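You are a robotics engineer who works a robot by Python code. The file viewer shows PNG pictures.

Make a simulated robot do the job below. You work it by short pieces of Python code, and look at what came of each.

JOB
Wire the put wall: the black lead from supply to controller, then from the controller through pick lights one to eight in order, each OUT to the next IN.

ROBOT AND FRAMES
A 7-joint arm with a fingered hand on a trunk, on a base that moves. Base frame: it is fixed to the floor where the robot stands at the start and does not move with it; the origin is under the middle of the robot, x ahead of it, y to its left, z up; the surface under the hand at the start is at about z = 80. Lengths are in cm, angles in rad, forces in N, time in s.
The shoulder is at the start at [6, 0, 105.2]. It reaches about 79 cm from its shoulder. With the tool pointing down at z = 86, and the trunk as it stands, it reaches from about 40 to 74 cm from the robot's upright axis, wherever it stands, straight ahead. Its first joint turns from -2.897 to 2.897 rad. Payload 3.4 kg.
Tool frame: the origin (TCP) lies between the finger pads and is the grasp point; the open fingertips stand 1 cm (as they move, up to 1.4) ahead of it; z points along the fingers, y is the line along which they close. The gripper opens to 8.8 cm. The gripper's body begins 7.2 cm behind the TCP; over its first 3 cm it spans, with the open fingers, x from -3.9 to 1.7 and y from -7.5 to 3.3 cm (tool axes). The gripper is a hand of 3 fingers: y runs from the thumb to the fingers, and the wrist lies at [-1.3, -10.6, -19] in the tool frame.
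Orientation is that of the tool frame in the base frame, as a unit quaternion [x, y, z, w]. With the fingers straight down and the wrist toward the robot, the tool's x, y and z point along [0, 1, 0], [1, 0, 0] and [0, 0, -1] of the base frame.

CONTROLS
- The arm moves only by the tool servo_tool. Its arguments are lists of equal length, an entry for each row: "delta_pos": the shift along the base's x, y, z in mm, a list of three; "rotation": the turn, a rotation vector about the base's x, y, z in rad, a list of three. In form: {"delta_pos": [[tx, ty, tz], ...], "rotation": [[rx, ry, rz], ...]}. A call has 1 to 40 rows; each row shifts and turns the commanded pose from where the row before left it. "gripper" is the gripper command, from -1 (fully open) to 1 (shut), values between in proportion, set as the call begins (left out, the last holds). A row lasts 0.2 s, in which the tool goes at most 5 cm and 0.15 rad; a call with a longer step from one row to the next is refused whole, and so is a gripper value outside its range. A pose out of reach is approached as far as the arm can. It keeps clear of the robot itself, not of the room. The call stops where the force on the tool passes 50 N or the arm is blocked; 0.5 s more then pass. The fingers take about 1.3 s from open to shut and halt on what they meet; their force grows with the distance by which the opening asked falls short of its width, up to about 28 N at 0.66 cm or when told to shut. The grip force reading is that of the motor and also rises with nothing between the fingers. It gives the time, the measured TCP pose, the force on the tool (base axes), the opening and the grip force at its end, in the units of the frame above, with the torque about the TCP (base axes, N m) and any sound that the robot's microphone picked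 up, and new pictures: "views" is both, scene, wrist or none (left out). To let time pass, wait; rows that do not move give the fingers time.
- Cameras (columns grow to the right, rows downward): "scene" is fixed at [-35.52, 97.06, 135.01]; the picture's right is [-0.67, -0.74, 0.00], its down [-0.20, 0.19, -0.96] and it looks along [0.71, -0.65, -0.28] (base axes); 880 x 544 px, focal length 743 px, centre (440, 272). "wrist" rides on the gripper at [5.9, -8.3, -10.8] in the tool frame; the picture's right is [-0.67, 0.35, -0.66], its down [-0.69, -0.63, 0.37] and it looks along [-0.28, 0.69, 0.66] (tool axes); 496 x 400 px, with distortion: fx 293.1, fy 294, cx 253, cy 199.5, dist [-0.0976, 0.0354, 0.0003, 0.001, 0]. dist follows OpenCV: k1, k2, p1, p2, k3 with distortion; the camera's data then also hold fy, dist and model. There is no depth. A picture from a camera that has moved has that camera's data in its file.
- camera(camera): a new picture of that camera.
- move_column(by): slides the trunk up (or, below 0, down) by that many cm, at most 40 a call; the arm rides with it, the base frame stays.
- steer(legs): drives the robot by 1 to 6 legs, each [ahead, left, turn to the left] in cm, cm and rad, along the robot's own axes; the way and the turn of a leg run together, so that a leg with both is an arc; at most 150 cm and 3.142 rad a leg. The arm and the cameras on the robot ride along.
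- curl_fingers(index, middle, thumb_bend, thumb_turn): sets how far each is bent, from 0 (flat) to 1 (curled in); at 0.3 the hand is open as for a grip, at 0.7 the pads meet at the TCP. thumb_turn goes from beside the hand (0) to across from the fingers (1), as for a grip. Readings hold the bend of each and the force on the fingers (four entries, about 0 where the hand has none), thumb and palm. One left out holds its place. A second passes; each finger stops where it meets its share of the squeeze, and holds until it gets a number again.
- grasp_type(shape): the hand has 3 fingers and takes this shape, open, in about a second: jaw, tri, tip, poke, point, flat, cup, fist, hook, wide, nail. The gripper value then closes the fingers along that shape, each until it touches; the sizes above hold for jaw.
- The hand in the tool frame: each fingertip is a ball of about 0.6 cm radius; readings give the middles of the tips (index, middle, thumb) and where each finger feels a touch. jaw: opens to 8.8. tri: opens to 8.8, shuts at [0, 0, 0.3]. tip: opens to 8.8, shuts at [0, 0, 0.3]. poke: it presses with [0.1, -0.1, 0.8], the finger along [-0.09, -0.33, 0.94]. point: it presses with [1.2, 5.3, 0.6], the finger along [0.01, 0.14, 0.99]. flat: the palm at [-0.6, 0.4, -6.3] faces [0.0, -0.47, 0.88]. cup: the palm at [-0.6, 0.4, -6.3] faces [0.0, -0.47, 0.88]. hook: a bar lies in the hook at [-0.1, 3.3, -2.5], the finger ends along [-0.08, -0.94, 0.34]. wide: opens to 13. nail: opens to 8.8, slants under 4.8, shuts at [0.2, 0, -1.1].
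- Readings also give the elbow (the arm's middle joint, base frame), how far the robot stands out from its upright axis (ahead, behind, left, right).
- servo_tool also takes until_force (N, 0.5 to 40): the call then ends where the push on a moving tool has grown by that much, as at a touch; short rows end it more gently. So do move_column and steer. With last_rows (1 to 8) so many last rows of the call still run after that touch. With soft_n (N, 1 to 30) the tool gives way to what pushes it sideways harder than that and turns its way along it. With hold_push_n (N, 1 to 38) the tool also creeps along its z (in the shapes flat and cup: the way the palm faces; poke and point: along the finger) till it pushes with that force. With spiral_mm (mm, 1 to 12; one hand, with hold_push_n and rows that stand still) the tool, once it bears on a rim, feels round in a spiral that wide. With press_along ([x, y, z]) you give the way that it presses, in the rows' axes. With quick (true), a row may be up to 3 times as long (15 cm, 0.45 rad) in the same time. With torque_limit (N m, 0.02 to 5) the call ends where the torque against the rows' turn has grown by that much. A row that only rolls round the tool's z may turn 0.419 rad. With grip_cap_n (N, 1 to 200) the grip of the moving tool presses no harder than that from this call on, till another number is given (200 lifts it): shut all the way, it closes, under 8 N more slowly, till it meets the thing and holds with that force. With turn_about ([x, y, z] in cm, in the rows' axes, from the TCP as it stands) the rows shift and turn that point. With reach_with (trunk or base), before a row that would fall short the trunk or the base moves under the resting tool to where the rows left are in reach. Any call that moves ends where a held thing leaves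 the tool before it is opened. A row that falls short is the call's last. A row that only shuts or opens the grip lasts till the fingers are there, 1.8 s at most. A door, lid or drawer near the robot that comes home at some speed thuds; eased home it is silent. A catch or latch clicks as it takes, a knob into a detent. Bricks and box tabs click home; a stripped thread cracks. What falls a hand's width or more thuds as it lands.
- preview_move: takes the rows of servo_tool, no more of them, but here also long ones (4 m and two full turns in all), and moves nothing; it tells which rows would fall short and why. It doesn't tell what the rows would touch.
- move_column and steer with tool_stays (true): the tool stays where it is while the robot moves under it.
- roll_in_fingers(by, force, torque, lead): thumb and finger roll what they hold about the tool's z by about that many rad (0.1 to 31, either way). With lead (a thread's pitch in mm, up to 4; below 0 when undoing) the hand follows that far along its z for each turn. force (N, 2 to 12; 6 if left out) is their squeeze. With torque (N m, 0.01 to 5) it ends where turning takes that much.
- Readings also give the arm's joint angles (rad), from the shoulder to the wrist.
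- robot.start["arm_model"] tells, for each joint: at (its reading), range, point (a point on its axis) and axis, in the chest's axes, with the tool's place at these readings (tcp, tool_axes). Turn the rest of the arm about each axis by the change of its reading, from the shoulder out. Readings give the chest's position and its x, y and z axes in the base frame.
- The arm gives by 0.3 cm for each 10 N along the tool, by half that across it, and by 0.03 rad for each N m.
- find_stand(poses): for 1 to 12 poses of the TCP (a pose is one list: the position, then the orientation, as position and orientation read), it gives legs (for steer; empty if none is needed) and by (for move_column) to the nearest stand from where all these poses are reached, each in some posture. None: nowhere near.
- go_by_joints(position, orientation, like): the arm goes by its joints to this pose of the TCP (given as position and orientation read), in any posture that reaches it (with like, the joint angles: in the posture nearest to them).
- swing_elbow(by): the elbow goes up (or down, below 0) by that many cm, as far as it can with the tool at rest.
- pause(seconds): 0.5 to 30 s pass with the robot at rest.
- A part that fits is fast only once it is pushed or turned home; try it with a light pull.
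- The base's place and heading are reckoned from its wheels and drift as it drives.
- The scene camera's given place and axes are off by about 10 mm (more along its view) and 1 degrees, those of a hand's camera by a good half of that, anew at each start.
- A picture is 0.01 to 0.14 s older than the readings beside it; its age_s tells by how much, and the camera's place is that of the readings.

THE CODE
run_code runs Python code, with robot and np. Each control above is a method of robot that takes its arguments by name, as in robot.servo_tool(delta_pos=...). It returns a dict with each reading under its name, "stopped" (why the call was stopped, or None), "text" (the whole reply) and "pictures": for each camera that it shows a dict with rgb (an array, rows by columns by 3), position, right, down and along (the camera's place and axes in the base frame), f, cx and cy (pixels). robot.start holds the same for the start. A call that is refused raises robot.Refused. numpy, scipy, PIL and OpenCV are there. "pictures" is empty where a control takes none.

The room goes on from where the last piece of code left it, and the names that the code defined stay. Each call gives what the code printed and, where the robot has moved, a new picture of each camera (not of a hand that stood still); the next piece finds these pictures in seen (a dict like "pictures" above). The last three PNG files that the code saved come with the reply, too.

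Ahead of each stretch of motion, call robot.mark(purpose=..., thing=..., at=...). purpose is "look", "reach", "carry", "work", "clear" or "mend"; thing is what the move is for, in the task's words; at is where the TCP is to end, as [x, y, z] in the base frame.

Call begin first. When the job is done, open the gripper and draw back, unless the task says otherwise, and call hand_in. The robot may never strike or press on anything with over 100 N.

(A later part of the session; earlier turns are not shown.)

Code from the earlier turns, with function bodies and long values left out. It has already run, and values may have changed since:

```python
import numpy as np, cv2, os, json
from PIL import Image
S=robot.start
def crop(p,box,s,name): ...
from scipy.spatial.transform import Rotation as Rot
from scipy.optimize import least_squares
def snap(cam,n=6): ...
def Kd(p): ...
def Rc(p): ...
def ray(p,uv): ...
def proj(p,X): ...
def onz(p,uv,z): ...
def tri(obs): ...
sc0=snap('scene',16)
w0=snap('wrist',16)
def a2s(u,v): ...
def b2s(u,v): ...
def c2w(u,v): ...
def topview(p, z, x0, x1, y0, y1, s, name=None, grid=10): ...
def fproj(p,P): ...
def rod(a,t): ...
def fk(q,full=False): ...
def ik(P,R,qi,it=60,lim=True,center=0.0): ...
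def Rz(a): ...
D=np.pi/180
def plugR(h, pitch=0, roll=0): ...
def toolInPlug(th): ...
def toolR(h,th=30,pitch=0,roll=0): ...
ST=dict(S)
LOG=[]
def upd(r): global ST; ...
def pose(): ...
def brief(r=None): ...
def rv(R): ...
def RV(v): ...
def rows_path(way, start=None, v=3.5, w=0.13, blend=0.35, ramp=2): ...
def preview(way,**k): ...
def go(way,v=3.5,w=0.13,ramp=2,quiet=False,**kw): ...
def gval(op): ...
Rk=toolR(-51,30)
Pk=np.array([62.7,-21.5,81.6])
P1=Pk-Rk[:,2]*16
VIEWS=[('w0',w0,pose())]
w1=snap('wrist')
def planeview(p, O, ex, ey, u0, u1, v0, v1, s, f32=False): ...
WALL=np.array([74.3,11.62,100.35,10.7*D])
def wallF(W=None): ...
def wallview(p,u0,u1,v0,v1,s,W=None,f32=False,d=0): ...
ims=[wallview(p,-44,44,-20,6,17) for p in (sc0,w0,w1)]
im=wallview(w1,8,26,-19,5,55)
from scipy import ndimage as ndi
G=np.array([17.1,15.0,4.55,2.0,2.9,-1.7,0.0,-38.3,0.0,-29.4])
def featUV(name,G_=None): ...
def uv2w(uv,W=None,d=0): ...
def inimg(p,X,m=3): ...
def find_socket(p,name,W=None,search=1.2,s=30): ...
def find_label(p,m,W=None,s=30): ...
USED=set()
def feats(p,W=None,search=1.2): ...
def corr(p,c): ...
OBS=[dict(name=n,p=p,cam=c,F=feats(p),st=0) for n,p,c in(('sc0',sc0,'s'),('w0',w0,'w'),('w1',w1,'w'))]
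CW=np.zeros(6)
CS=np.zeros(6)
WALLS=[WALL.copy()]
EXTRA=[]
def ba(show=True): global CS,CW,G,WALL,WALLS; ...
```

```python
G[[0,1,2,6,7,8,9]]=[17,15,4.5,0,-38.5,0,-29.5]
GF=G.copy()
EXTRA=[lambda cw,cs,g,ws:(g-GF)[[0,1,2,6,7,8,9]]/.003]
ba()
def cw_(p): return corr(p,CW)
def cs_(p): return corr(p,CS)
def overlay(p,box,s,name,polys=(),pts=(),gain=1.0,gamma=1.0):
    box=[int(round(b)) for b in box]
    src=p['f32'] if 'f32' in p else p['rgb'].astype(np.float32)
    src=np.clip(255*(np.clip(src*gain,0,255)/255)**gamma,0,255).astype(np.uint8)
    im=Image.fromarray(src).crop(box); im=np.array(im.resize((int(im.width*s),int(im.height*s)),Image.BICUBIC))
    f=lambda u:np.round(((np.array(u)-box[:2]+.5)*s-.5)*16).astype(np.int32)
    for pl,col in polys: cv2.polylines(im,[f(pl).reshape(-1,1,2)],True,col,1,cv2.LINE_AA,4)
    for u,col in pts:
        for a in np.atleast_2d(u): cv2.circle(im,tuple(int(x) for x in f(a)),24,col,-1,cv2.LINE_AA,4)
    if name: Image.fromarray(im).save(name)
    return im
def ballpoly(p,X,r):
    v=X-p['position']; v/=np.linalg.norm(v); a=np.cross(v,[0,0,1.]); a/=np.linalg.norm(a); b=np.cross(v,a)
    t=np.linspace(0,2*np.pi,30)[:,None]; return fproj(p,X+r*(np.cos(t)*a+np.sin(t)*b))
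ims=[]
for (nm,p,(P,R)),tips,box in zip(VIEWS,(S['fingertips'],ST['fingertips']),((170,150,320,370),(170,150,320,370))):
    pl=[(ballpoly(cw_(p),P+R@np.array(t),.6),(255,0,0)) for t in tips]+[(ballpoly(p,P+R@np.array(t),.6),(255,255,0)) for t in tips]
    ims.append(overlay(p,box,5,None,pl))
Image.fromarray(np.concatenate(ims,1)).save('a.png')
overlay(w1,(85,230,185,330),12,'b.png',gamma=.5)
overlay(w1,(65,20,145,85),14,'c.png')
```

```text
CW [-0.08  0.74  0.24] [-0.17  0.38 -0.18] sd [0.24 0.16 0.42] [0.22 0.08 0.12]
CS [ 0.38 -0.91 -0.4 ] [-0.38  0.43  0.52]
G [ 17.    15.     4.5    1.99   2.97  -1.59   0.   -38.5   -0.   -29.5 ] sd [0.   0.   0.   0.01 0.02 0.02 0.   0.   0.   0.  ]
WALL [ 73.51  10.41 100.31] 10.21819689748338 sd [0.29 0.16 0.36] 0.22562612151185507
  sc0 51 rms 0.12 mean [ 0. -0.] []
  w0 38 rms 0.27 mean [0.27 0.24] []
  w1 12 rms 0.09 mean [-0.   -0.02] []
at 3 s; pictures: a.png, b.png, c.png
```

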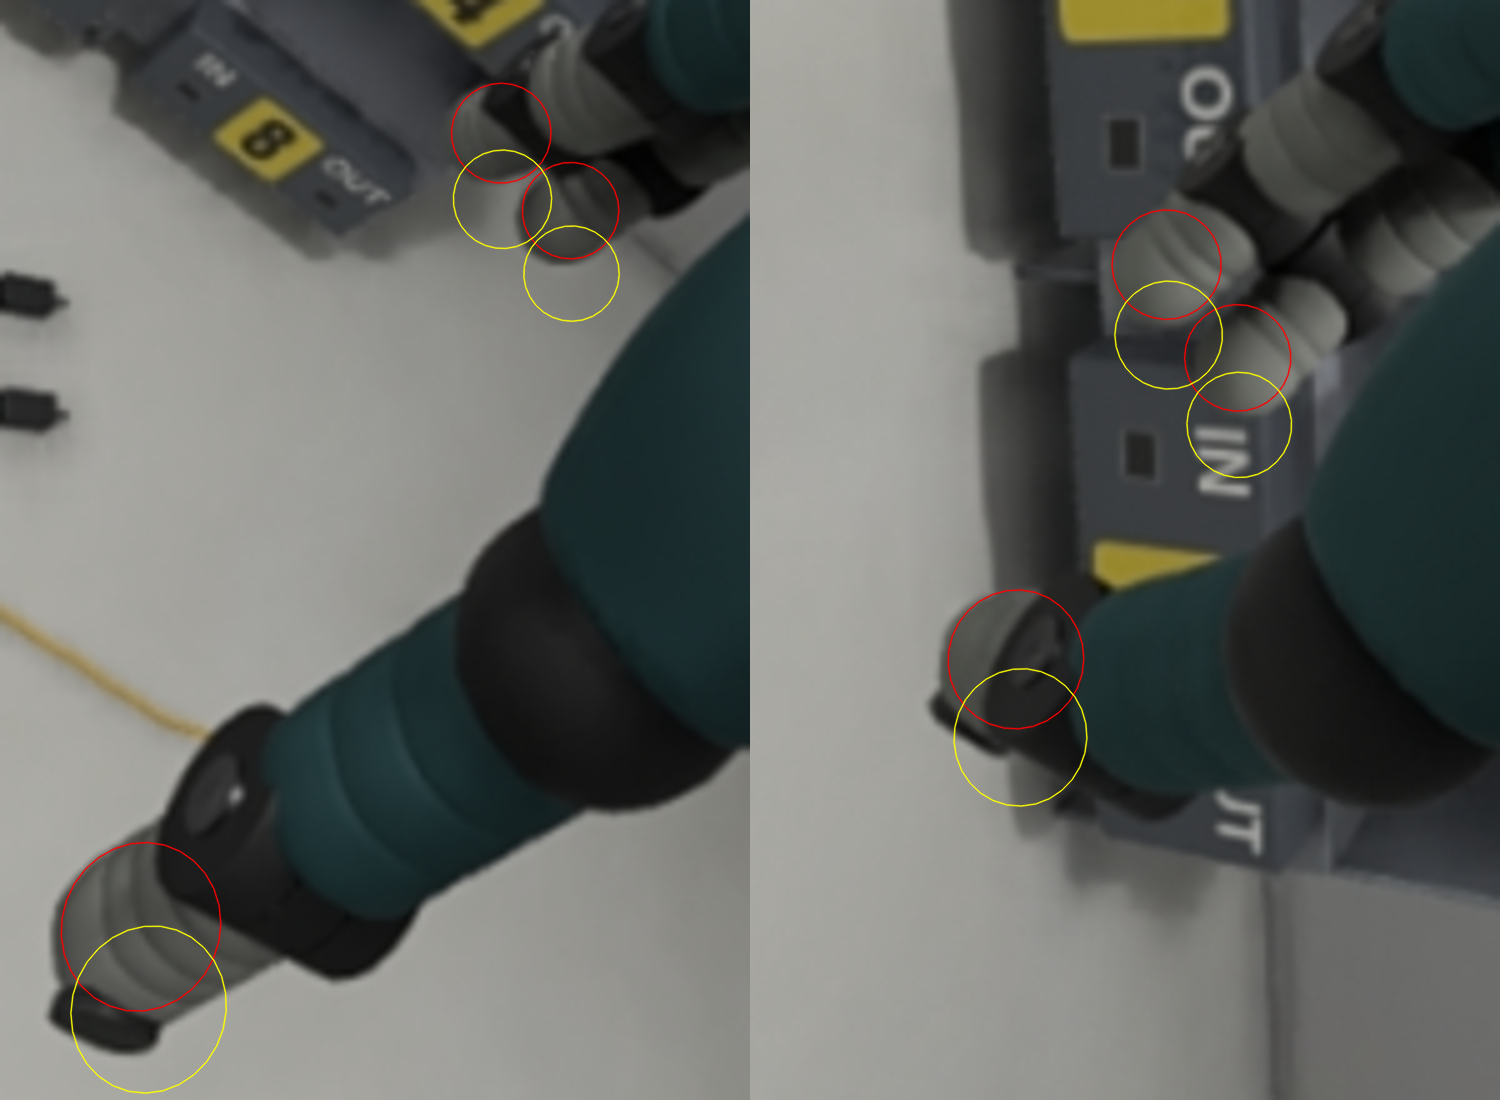

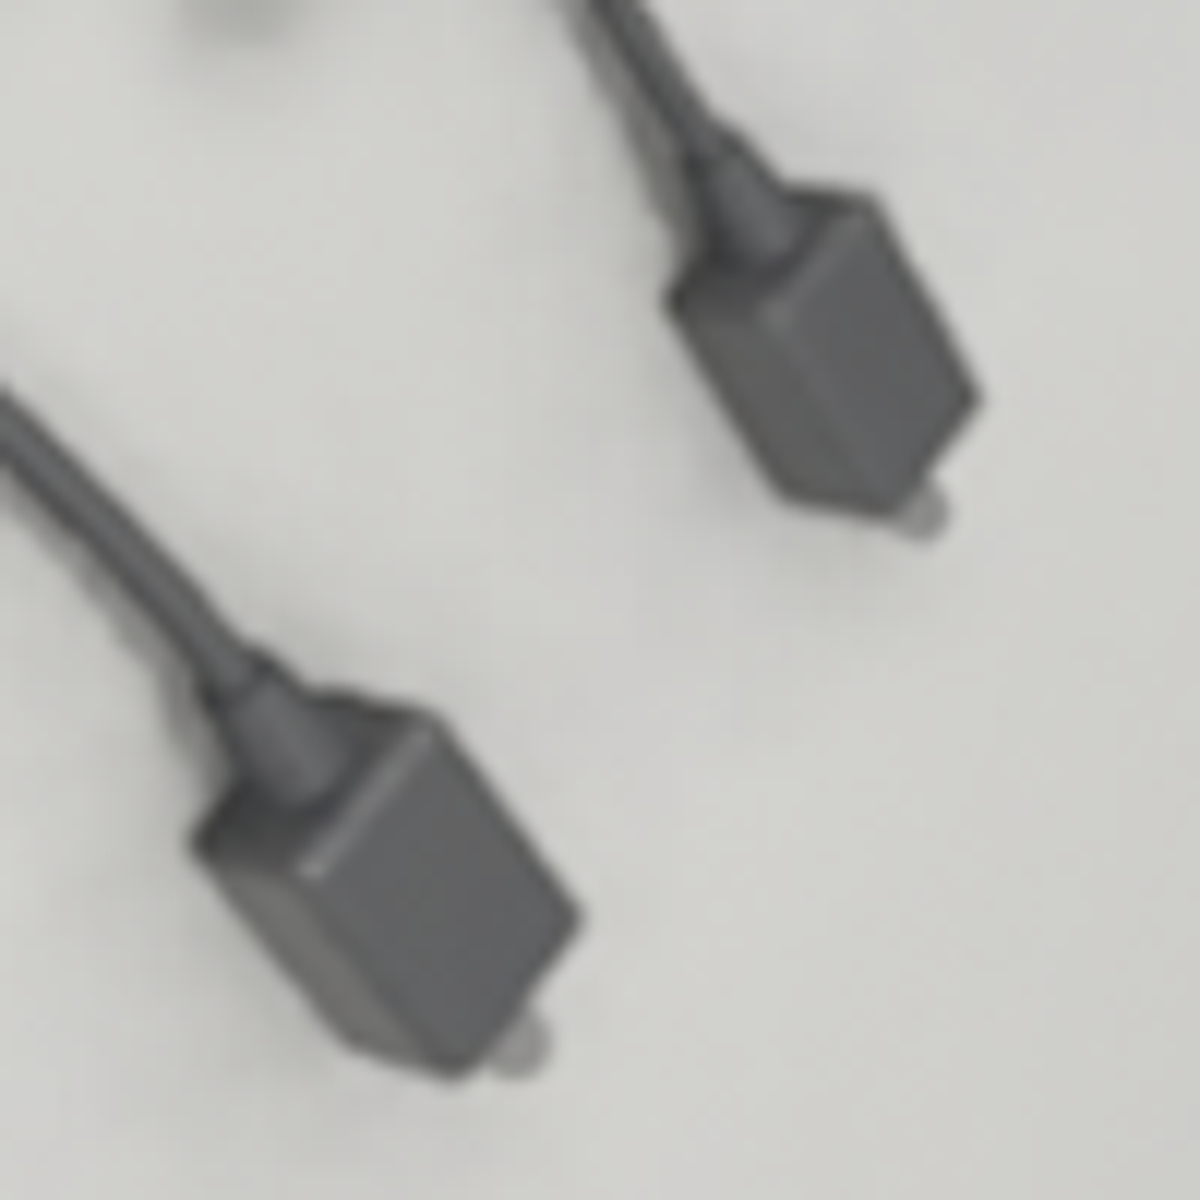

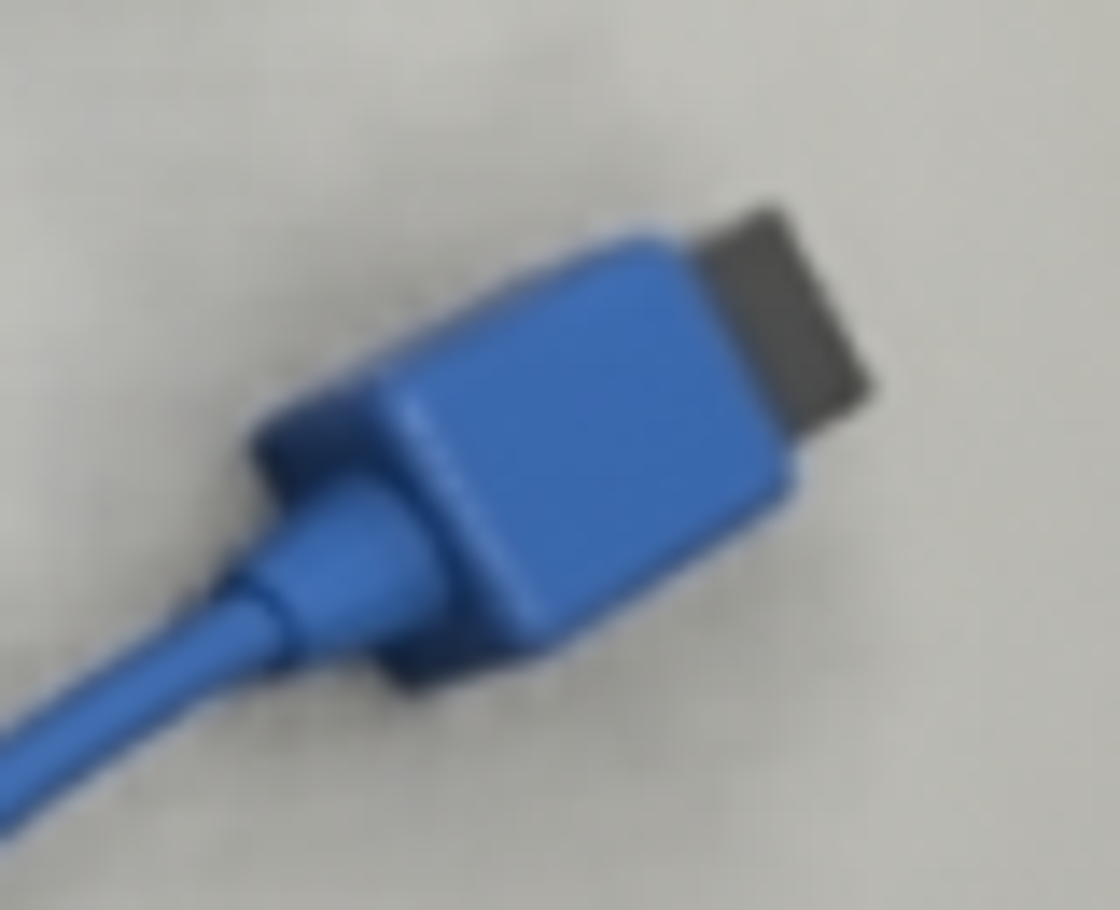

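```python
def rbox(x0,x1,w,h,r):
    ds=np.array([[1,0,0],[0,1,0],[0,0,1],[.707,.707,0],[0,.707,.707],[.707,0,.707],[.577,.577,.577]])
    out=[]
    for sx,x in((-1,x0),(1,x1)):
        for sy in(-1,1):
            for sz in(-1,1):
                s=np.array([sx,sy,sz]); out.append(np.array([x,sy*w/2,sz*h/2])-s*r+ds*s*r)
    return np.concatenate(out)
def cone(x0,r0,x1,r1,n=20):
    t=np.linspace(0,2*np.pi,n,endpoint=False)
    return np.r_[np.c_[np.full(n,x0),r0*np.cos(t),r0*np.sin(t)],np.c_[np.full(n,x1),r1*np.cos(t),r1*np.sin(t)]]
# dims: L,W,H,nose L,nose W,nose H,boot L,boot r0,boot r1
DIM={'k':np.array([2.4,1.5,1.5,.95,.55,.55,1.0,.42,.3]),'b':np.array([2.5,1.7,1.4,1.3,1.17,.8,1.1,.45,.32])}
def parts(kind,d=None):
    d=DIM['b' if kind=='y' else kind] if d is None else d; L=d[0]/2
    nose=np.r_[cone(L,d[4]/2,L+d[3]-.12,d[4]/2),cone(L+d[3],d[4]/2-.1,L+d[3],0.01)] if kind=='k' else rbox(L-.1,L+d[3],d[4],d[5],.08)
    return [rbox(-L,L,d[1],d[2],.13),nose,cone(-L,d[7],-L-d[6],d[8])]
def hulls(p,c,R,prt):
    out=[]
    for q in prt:
        u=fproj(p,c+q@R.T); i=cv2.convexHull(u.astype(np.float32),returnPoints=False).ravel(); out.append((u[i],i))
    return out
def colfeat(p):
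    if 'lab' not in p: p['lab']=cv2.GaussianBlur(p['f32'] if 'f32' in p else p['rgb'].astype(np.float32),(0,0),.5)
    return p['lab']
def edgepts(p,c,R,kind,rng,d=None,occ=None,use=(0,1,2),thr=6):
    prt=parts(kind,d); H=hulls(p,c,R,prt); im=colfeat(p); out=[]
    off=np.arange(-rng-1.5,rng+1.51,.25); hh,ww=im.shape[:2]
    for k,(u,idx) in enumerate(H):
        if k not in use: continue
        cen=u.mean(0)
        for j in range(len(u)):
            a,b=u[j],u[(j+1)%len(u)]; ln=np.linalg.norm(b-a)
            if ln<2.2: continue
            ia,ib=idx[j],idx[(j+1)%len(u)]
            if k==2 and abs(prt[k][ia,0]-prt[k][ib,0])<.1: continue
            n=np.array([b[1]-a[1],a[0]-b[0]])/ln
            if n@(a-cen)<0:n=-n
            m=max(1,int(ln/1.3))
            for t in (np.arange(m)+.5)/m:
                x=a+t*(b-a)
                if not(3<x[0]<ww-4 and 3<x[1]<hh-4): continue
                if any(cv2.pointPolygonTest(H[o][0].astype(np.float32),(float(x[0]),float(x[1])),True)>-1.0 for o in range(len(H)) if o!=k): continue
                if occ is not None and occ[int(round(x[1])),int(round(x[0]))]: continue
                xs=x+off[:,None]*n
                pr=np.stack([ndi.map_coordinates(im[...,ch],[xs[:,1],xs[:,0]],order=1,mode='nearest') for ch in range(3)],1)
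                gr=(pr[4:]-pr[:-4]); g=np.linalg.norm(gr,axis=1); o2=off[2:-2]
                if k!=1 and kind=='b':
                    bl=pr[:,2]-pr[:,0]; ins=np.interp(o2-1.2,off,bl); outs=np.interp(o2+1.5,off,bl); g=g*(ins>outs+5)*(ins>14)
                if k!=1 and kind=='y':
                    bl=pr[:,0]-pr[:,2]; ins=np.interp(o2-1.2,off,bl); outs=np.interp(o2+1.5,off,bl); g=g*(ins>outs+5)*(ins>20)
                if kind=='k' and k!=1: g=g*(gr.sum(1)>0)
                sc=g*np.exp(-.5*(o2/(rng*.9))**2); i=sc.argmax()
                if g[i]<thr or i<2 or i>len(g)-3: continue
                i=max(1,min(len(g)-2,i-2+g[i-2:i+3].argmax()))
                lo,hi=max(0,i-3),min(len(g),i+4); wv=np.maximum(g[lo:hi]-.7*g[i],0); e=(wv*o2[lo:hi]).sum()/wv.sum()
                out.append((k,ia,ib,t,x+e*n,n,min(1,g[i]/30)))
    return out
def showfit(p,c,R,kind,name=None,half=3.6,size=600,E=None,gamma=.7,extra=()):
    u=fproj(p,c+R[:,0]*.2); r=max(8,int(half*p['f']/((c-p['position'])@p['along'])))
    box=[int(u[0])-r,int(u[1])-r,int(u[0])+r,int(u[1])+r]
    im=overlay(p,box,size/(2*r),None,[(h[0],(255,0,0)) for h in hulls(p,c,R,parts(kind))]+list(extra),[(np.array([e[4] for e in E]),(0,255,0))] if E else (),gamma=gamma)
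    im=cv2.resize(im,(size,size))
    if name: Image.fromarray(im).save(name)
    return im
def fitplug(views,c,R,kind,prior=None,freedim=None,rngs=(5,3,2,1.5,1.5),occs=None,use=(0,1,2),verbose=True,wts=None):
    # prior(c,R)-> residual array
    kk='b' if kind=='y' else kind; d=DIM[kk].copy(); fd=list(freedim or [])
    for rg in rngs:
        Es=[edgepts(p,c,R,kind,rg if p['f']<400 else min(rg,3),d,occs[i] if occs else None,use) for i,p in enumerate(views)]
        def un(x):
            dd=d.copy(); dd[fd]+=x[6:]; return c+x[:3],R@RV(x[3:6]),dd
        pk=[]
        for E in Es:
            pk.append([np.array(a) for a in zip(*E)] if E else None)
        def res(x,det=False):
            c2,R2,dd=un(x); prt=parts(kind,dd); offs=np.cumsum([0]+[len(q) for q in prt]); al=np.concatenate(prt); r=[]
            for i,(p,E) in enumerate(zip(views,pk)):
                if E is None: r.append(np.zeros(0)); continue
                u=fproj(p,c2+al@R2.T); a=u[offs[E[0]]+E[1]]; b=u[offs[E[0]]+E[2]]
                e=((a+E[3][:,None]*(b-a)-E[4])*E[5]).sum(1)
                r.append(e if det else e*E[6]/.35*(wts[i] if wts else 1))
            if det: return r
            r=np.concatenate(r); sc=max(1,rg/2); r=np.sign(r)*sc*np.sqrt(np.log1p((r/sc)**2))
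            return np.r_[r,prior(c2,R2) if prior else [],x[6:]/.5,x[:3]/3,x[3:6]/1]
        so=least_squares(res,np.zeros(6+len(fd)),x_scale='jac',max_nfev=25); det=res(so.x,True); c,R,d=un(so.x)
    if verbose:
        sd=np.sqrt(np.diag(np.linalg.pinv(so.jac.T@so.jac)))
        print('plug',c,'h,p,r',hpr(R),'n',[len(e) for e in det],'med',[np.median(np.abs(e)).round(2) if len(e) else 0 for e in det],'sd',sd[:3],sd[3:6]/D,('dims',d) if fd else '')
    return c,R,d,Es
def hpr(R): return Rot.from_matrix(R).as_euler('ZYX')/D
flat=lambda c,R:np.r_[R[2,:2]/.01]
V=[cw_(w1),cw_(w0),cs_(sc0)]
ims=[]
for kind,obs,h in(('k',[(117,303),(174.5,231.5)],-51),('k',[(153.5,259),(174.5,208.5)],-53),('b',[(103,52),(92,168)],42)):
    c,_=tri([(V[0],np.array(obs[0])),(V[1],np.array(obs[1]))])
    c,R,d,Es=fitplug(V,c,plugR(h),kind,flat,freedim=[0,1,2,3,4]+([5] if kind=='b' else [])+[7,8])
    old=DIM[kind].copy(); DIM[kind]=d
    ims.append(np.concatenate([showfit(p,c,R,kind,size=430,half=3) for p,E in zip(V,Es)],1)); DIM[kind]=old
Image.fromarray(np.concatenate(ims,0)).save('a.png')
```

```text
plug [ 62.42 -22.53  80.65] h,p,r [-54.46   0.01   0.01] n [55, 23, 7] med [np.float64(0.08), np.float64(0.33), np.float64(0.03)] sd [0.06 0.04 0.08] [0.55 0.57 0.4 ] ('dims', array([2.52, 1.57, 1.3 , 0.95, 0.51, 0.55, 1.  , 0.75, 0.25]))
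plug [ 66.82 -19.38  80.66] h,p,r [-54.52   0.05  -0.04] n [52, 22, 13] med [np.float64(0.07), np.float64(0.15), np.float64(0.16)] sd [0.04 0.02 0.04] [0.56 0.55 0.56] ('dims', array([2.53, 1.49, 1.38, 0.94, 0.54, 0.55, 1.  , 0.46, 0.28]))
plug [60.33 -1.64 80.73] h,p,r [44.47  0.17  0.01] n [75, 29, 31] med [np.float64(0.1), np.float64(0.29), np.float64(0.15)] sd [0.02 0.02 0.02] [0.49 0.51 0.19] ('dims', array([2.6 , 1.57, 1.29, 1.17, 1.15, 0.68, 1.1 , 0.57, 0.28]))
at 3 s; pictures: a.png
```

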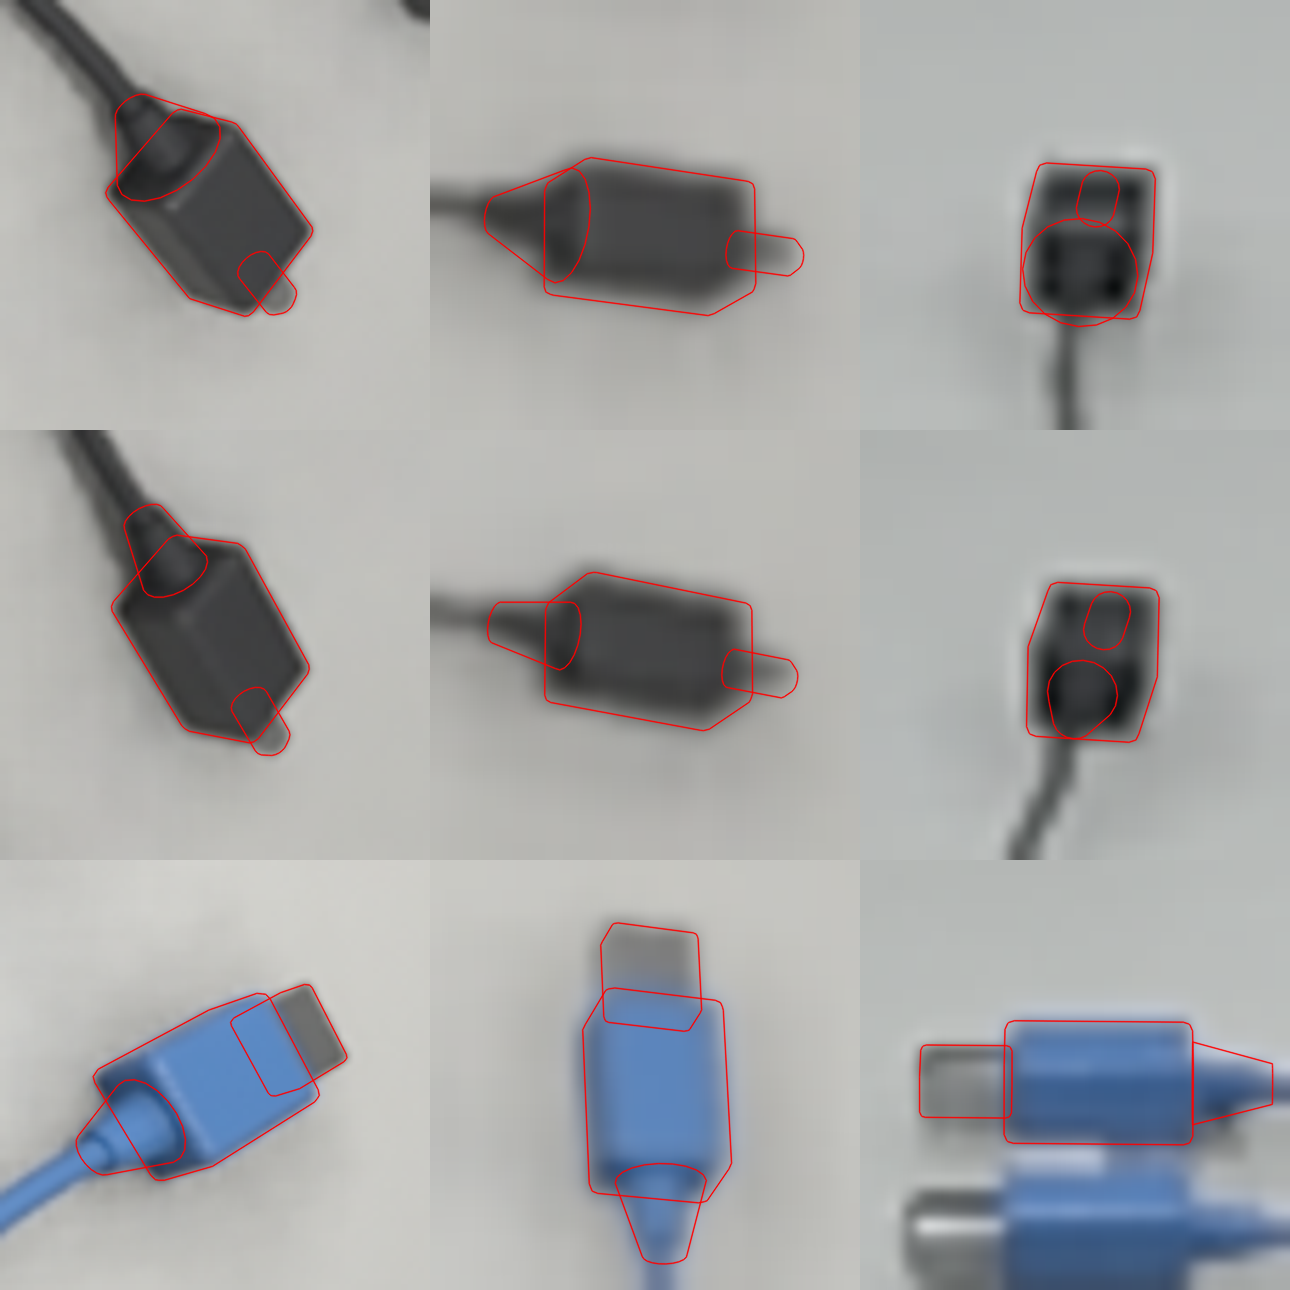

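```python
DIM['k']=np.array([2.5,1.5,1.35,.95,.53,.53,1.0,.45,.28]); DIM['b']=np.array([2.6,1.58,1.3,1.2,1.15,.72,1.1,.48,.29])
TH=25; GF_=0.55; GU_=0.53
def graspPose(c,R,th=None,f=None,u=None):
    th=TH if th is None else th
    return c-R[:,0]*(GF_ if f is None else f)+R[:,2]*(GU_ if u is None else u), R@toolInPlug(th)
c,R,_,_=fitplug(V,np.array([62.42,-22.53,80.65]),plugR(-54.4),'k',flat,rngs=(2,1.5))
Pg,Rg=graspPose(c,R)
go([(Pg+[0,0,3.2]-R[:,0]*.8,Rg)],v=3)
w2=snap('wrist'); VIEWS.append(('w2',w2,pose()))
def addobs(p,name,cam='w',search=.8):
    o=dict(name=name,p=p,cam=cam,F=feats(cw_(p) if cam=='w' else cs_(p),search=search),st=len(WALLS)-1); OBS.append(o); print(name,list(o['F'])); return o
addobs(w2,'w2'); ba()
V=[cw_(w2),cw_(w1),cw_(w0),cs_(sc0)]
c,R,d,Es=fitplug(V,c,R,'k',flat,freedim=[0,1,2,3,4])
c1,R1,d,Es=fitplug(V[:1],c,R,'k',flat)
showfit(V[0],c,R,'k','a.png',E=Es[0])
```

```text
plug [ 62.25 -22.43  80.85] h,p,r [-54.85  -0.1   -0.66] n [58, 24, 13] med [np.float64(0.15), np.float64(0.28), np.float64(0.19)] sd [0.05 0.03 0.06] [0.5  0.51 0.33] 
t 5.0 pos [61.37, -21.52, 84.54] F [0.3, -1.1, -0.4] M [0.02, 0.01, 0.0] open 3.43 grip 0.0 stopped None
   q [0.26, 0.887, -0.305, 1.393, 1.342, 0.56, -2.231] tips [[0.54, 2.41, 0.32], [-0.85, 2.34, 0.47], [-0.01, -2.47, 0.33]] ff [0.1, 0.0, 0.0, 0.0, 0.1, 0.0]
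    {"joints allow a turn about the tool's z of": [0.349, -0.873]}
   err [-0.1  -0.2  -0.03] [-0.32  0.23  0.23]
w2 ['7O', '7tl', '7tr', '7bl', '7br']
CW [0.01 0.86 0.12] [-0.08  0.37 -0.23] sd [0.23 0.15 0.36] [0.2  0.08 0.12]
CS [ 0.67 -0.98 -0.48] [-0.38  0.35  0.49]
G [ 17.    15.     4.5    1.98   2.96  -1.59  -0.   -38.5   -0.   -29.5 ] sd [0.   0.   0.   0.01 0.02 0.02 0.   0.   0.   0.  ]
WALL [ 73.39  10.41 100.41] 10.311410044484093 sd [0.25 0.14 0.33] 0.21673561757085977
  sc0 51 rms 0.12 mean [ 0. -0.] []
  w0 38 rms 0.19 mean [0.11 0.2 ] []
  w1 12 rms 0.44 mean [-0.25 -0.56] []
  w2 5 rms 0.39 mean [0.28 0.45] []
plug [ 62.37 -22.57  80.71] h,p,r [-54.57  -0.02  -0.09] n [91, 61, 24, 13] med [np.float64(0.07), np.float64(0.13), np.float64(0.35), np.float64(0.22)] sd [0.02 0.01 0.02] [0.5  0.46 0.33] ('dims', array([2.55, 1.56, 1.34, 0.99, 0.53, 0.53, 1.  , 0.45, 0.28]))
plug [ 62.07 -22.49  80.96] h,p,r [-54.52   0.05  -0.32] n [93] med [np.float64(0.1)] sd [0.04 0.01 0.03] [0.5  0.42 0.37]
at 5 s; pictures: scene, wrist, a.png
```

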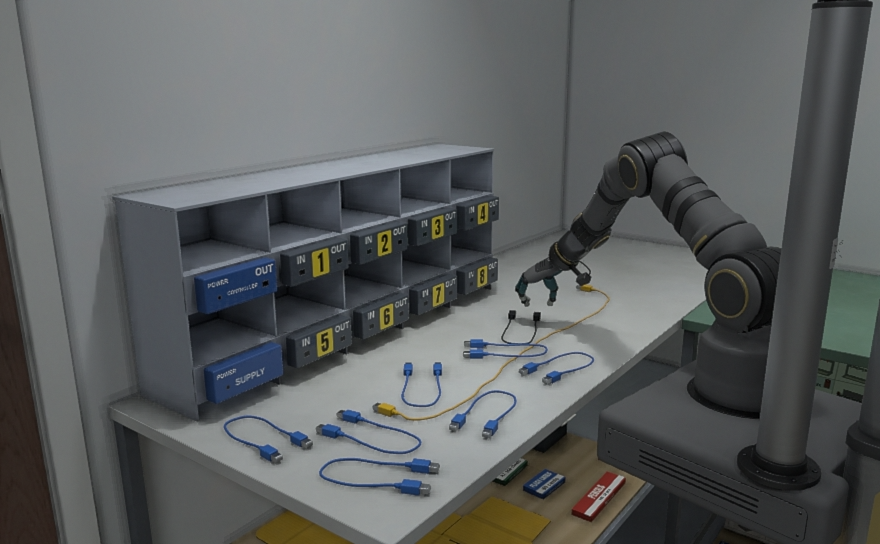

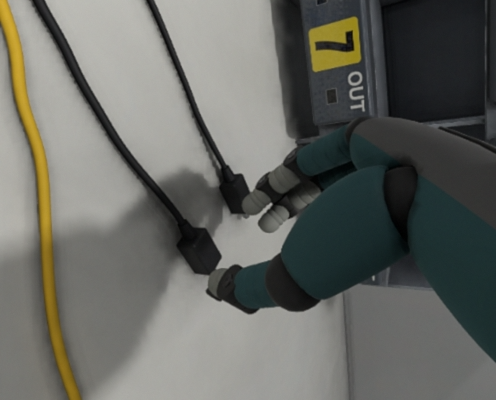

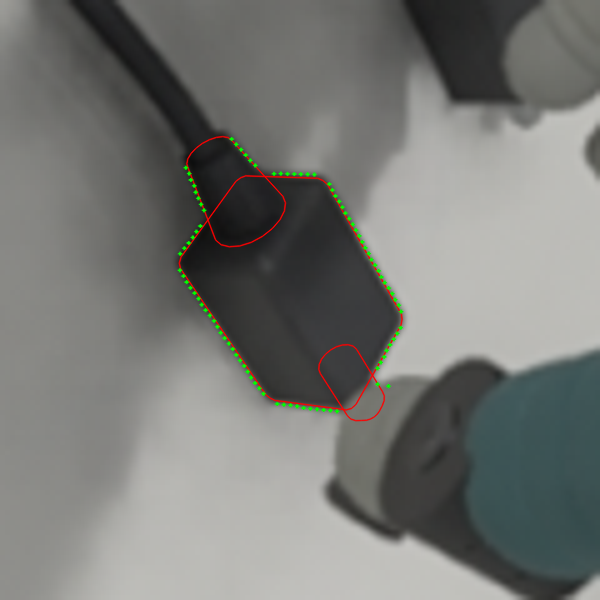

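```python
DIM['k']=np.array([2.58,1.58,1.33,1.0,.53,.53,1.0,.45,.28])
c,R,d,Es=fitplug(V,c,R,'k',flat,rngs=(2,1.5))
ck,Rk_=c,plugR(hpr(R)[0])
Pg,Rg=graspPose(ck,Rk_); print(Pg)
go([(Pg+[0,0,1.2],Rg),(Pg+[0,0,-.05],Rg)],v=1.0,ramp=1,until_force=3)
w3=snap('wrist'); 
V3=[cw_(w3)]
showfit(V3[0],ck,Rk_,'k','a.png')
P,R=pose(); print('tips in plug frame',[(Rk_.T@(P+R@np.array(t)-ck)).round(2) for t in ST['fingertips']])
```

```text
plug [ 62.39 -22.58  80.7 ] h,p,r [-54.16   0.44   0.35] n [90, 62, 24, 13] med [np.float64(0.1), np.float64(0.14), np.float64(0.33), np.float64(0.21)] sd [0.01 0.01 0.01] [0.45 0.35 0.24] 
[ 62.07 -22.13  81.23]
t 7.1 pos [62.06, -22.27, 81.32] F [0.1, 1.5, 0.6] M [0.04, -0.01, 0.01] open 3.43 grip 0.1 stopped None
   q [0.318, 0.997, -0.257, 1.307, 1.395, 0.555, -2.304] tips [[0.54, 2.41, 0.32], [-0.85, 2.34, 0.47], [-0.01, -2.47, 0.33]] ff [0.3, 0.0, 0.1, 0.1, 0.1, 0.0]
    {'touch': [[0.77, 2.51, 1.0], None, None], "joints allow a turn about the tool's z of": [0.349, -0.698]}
   err [-0.01 -0.14  0.14] [0.14 0.16 0.08]
tips in plug frame [array([-0.8 ,  2.32,  0.1 ]), array([0.52, 2.26, 0.55]), array([-0.29, -2.56,  0.33])]
at 7 s; pictures: scene, wrist, a.png
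```

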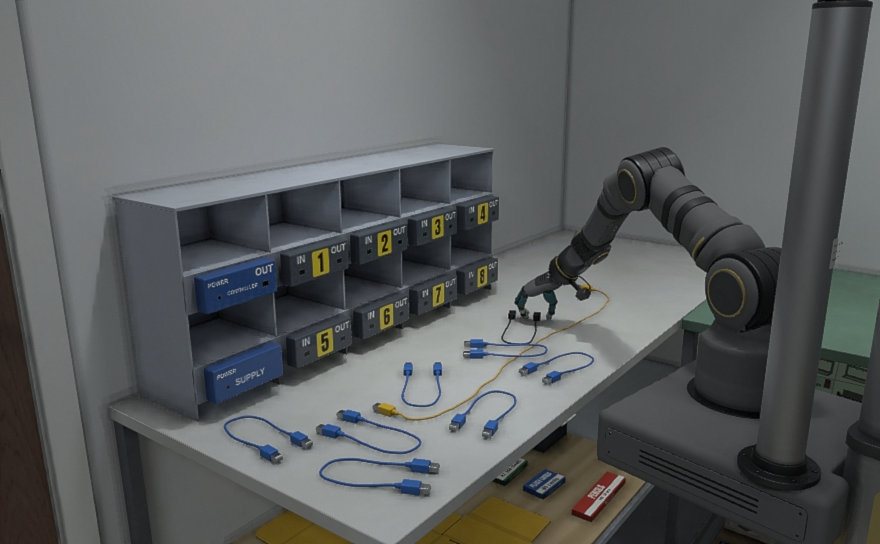

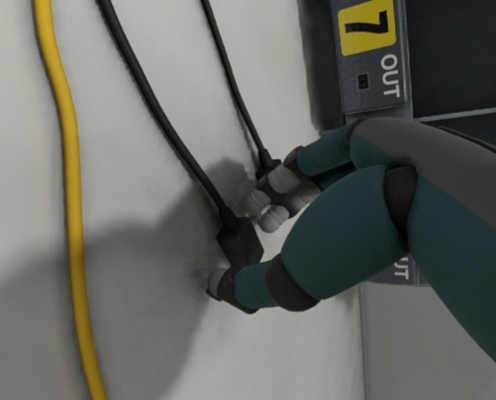

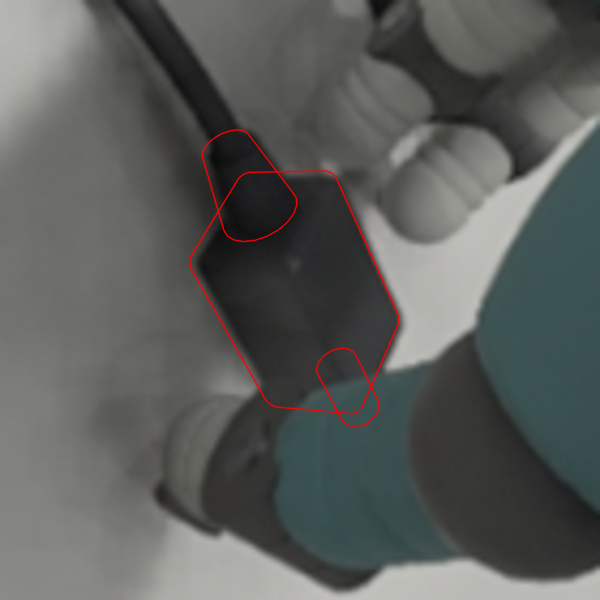

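```python
def grip(g,n=1,**kw):
    o=upd(robot.servo_tool(delta_pos=[[0,0,0]]*n,rotation=[[0,0,0]]*n,gripper=g,**kw)); brief(o); return o
grip(1)
w4=snap('wrist')
P,R=pose(); print('tips in plug frame',[(Rk_.T@(P+R@np.array(t)-ck)).round(2) for t in ST['fingertips']])
showfit(cw_(w4),ck,Rk_,'k','a.png',size=900,gamma=.5)
```

```text
t 8.8 pos [62.06, -22.24, 81.29] F [-0.2, -0.4, 0.4] M [-0.01, -0.01, 0.07] open 0.72 grip 28.3 stopped None
   q [0.316, 0.997, -0.255, 1.309, 1.396, 0.555, -2.304] tips [[0.38, 1.18, 0.31], [-0.93, 0.94, 0.44], [0.09, -1.16, 0.34]] ff [18.0, 9.8, 0.0, 0.0, 27.6, 0.0]
    {'mean force': [0.25, 0.07, 1.09], 'touch': [[0.49, 0.78, 0.28], [-0.85, 0.68, 0.3], [0.04, -0.99, 0.31]], "joints allow a turn about the tool's z of": [0.349, -0.698]}
tips in plug frame [array([-0.69,  1.11,  0.15]), array([0.56, 0.87, 0.58]), array([-0.41, -1.23,  0.25])]
at 9 s; pictures: scene, wrist, a.png
```

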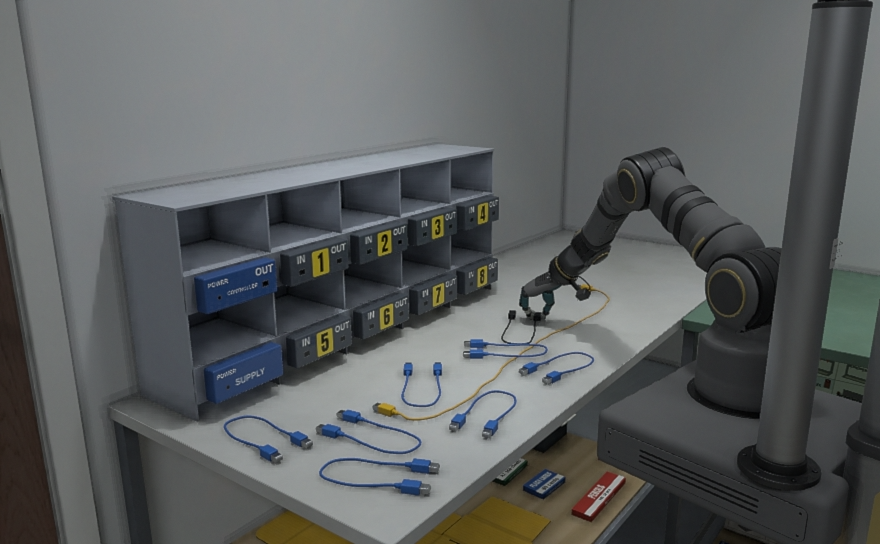

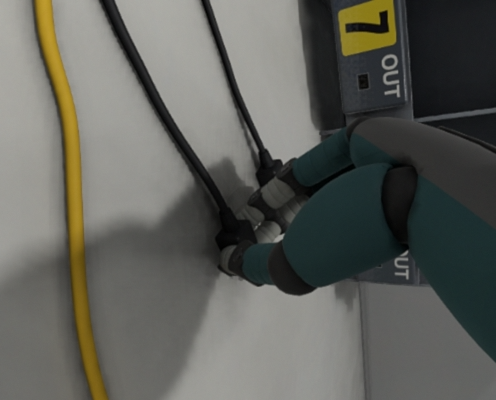

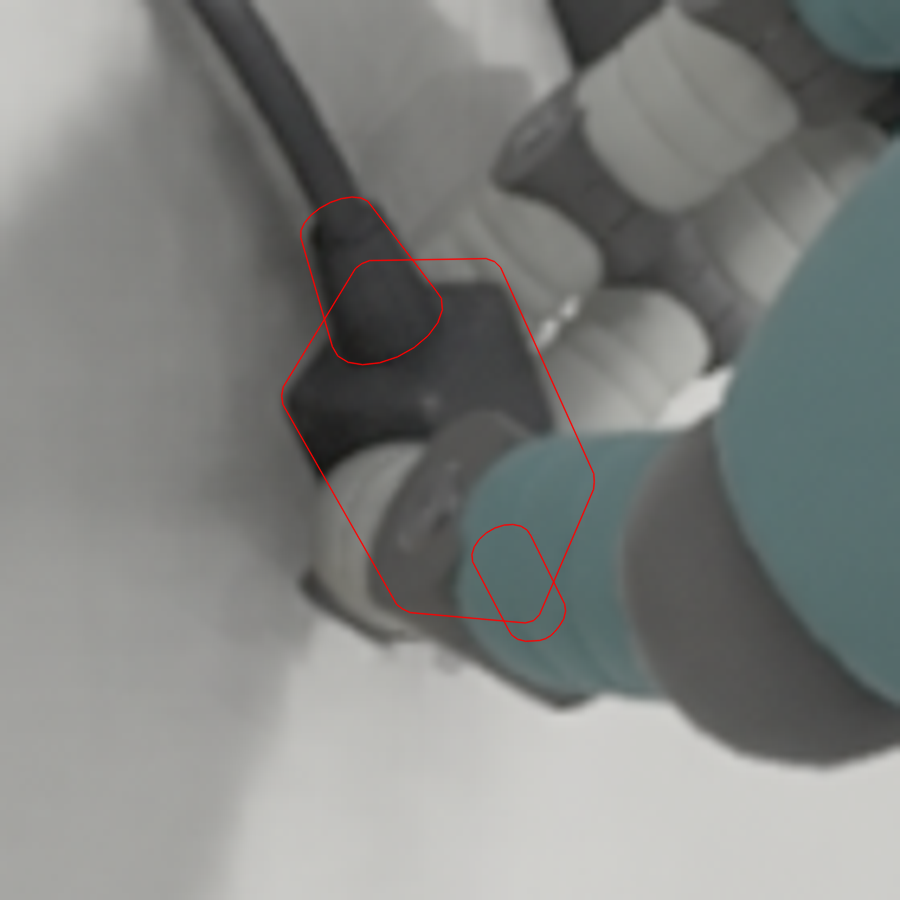

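```python
p=cs_(sc0)
for z in (76,78,80,82,84): print(z,proj(p,[6,0,z]), onz(p,(602,411),z), onz(p,(846,488),z))
def toW(X):
    O,R=wallF(); v=(np.array(X)-O)@R; return np.array([-v[1],-v[0],X[2]])
for n,uv in {'corner':(111,407),'edge1':(400,544),'edge2':(560,413),'edge3':(680,320),'edgeL':(350,532)}.items(): print(n,toW(onz(p,uv,80.07)))
print('robot',toW([0,0,0]))
overlay(sc0,(380,300,880,544),3,'a.png',gamma=.6)
overlay(sc0,(0,330,440,544),3,'b.png',gamma=.6)
```

```text
76 [730.31 476.07] [31.24 -3.55 76.  ] [-6.81 -9.02 76.  ]
78 [731.73 464.05] [29.   -0.21 78.  ] [-7.79 -5.5  78.  ]
80 [733.16 451.9 ] [26.76  3.12 80.  ] [-8.76 -1.98 80.  ]
82 [734.61 439.63] [24.52  6.46 82.  ] [-9.74  1.54 82.  ]
84 [736.07 427.22] [22.28  9.8  84.  ] [-10.71   5.06  84.  ]
corner [-48.01 -18.99  80.07]
edge1 [-47.07  42.71  80.07]
edge2 [-5.96 42.07 80.07]
edge3 [48.21 42.35 80.07]
edgeL [-48.93  36.31  80.07]
robot [-2.89 74.07  0.  ]
at 9 s; pictures: a.png, b.png
```

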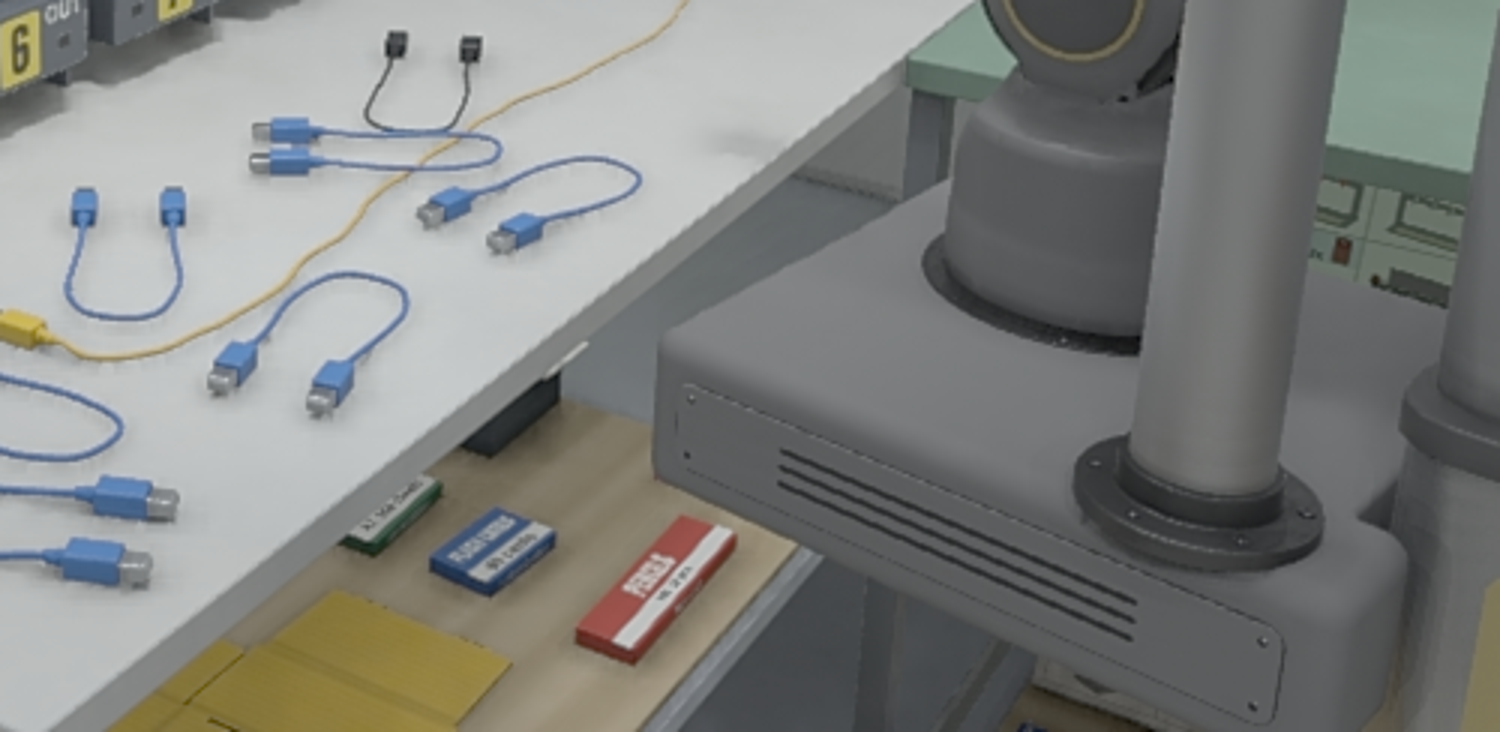

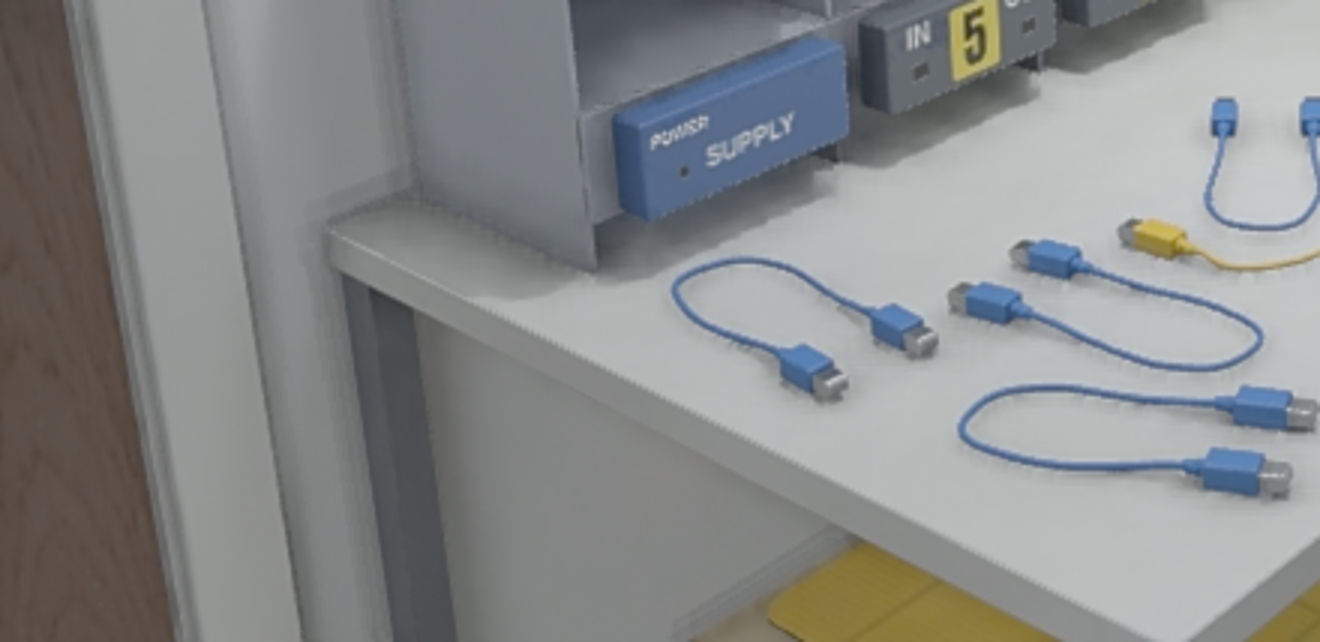

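```python
def ond(p,uv,d):
    O,R=wallF(); v=ray(p,uv); t=((O-d*R[:,0]-p['position'])@R[:,0])/(v@R[:,0]); return p['position']+t*v
for uv in((600,540),(645,487),(566,434)): print([toW(ond(p,uv,d)) for d in(40,42)])
print('green',[toW(onz(p,(682,320),z)) for z in (74,77,80)], [toW(onz(p,(872,364),z)) for z in (74,77,80)])
X,e=tri([(p,np.array([682,320.])),(cw_(w0),np.array([203,388.]))]);print(toW(X),e)
overlay(w0,(0,290,300,400),5,'a.png',gamma=.6)
def sockpose(nm,d=1.85,th=25,W=None):
    O,R=wallF(W); return uv2w(featUV(nm),W,d)+[0,0,.55],R@toolInPlug(th)
def pl(P,R): return list(map(float,P))+Rot.from_matrix(R).as_quat().tolist()
for names in(['sP','cP'],['sP','cP','cO','1I','1O'],['4O'],['8I'],['4I']):
    o=robot.find_stand(poses=[pl(*sockpose(n)) for n in names]); print(names,o['text'])
```

```text
[array([18.16, 40.  , 40.95]), array([13.47, 42.  , 44.59])]
[array([41.59, 40.  , 41.18]), array([36.  , 42.  , 44.81])]
[array([ 0.7 , 40.  , 72.67]), array([-3.33, 42.  , 75.1 ])]
green [array([65.03, 37.33, 74.  ]), array([56.84, 39.98, 77.  ]), array([48.65, 42.64, 80.  ])] [array([62.04, 78.08, 74.  ]), array([53.99, 78.77, 77.  ]), array([45.94, 79.46, 80.  ])]
[49.46 42.43 79.72] [array([ 0.2, -0. ]), array([-0. , -0.3])]
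['sP', 'cP'] legs: [[45.0, 82.5, 0.0]]
by: 0.0
['sP', 'cP', 'cO', '1I', '1O'] legs: None
by: None
['4O'] legs: None
by: None
['8I'] legs: None
by: None
['4I'] legs: None
by: None
at 9 s; pictures: scene, wrist, a.png
```

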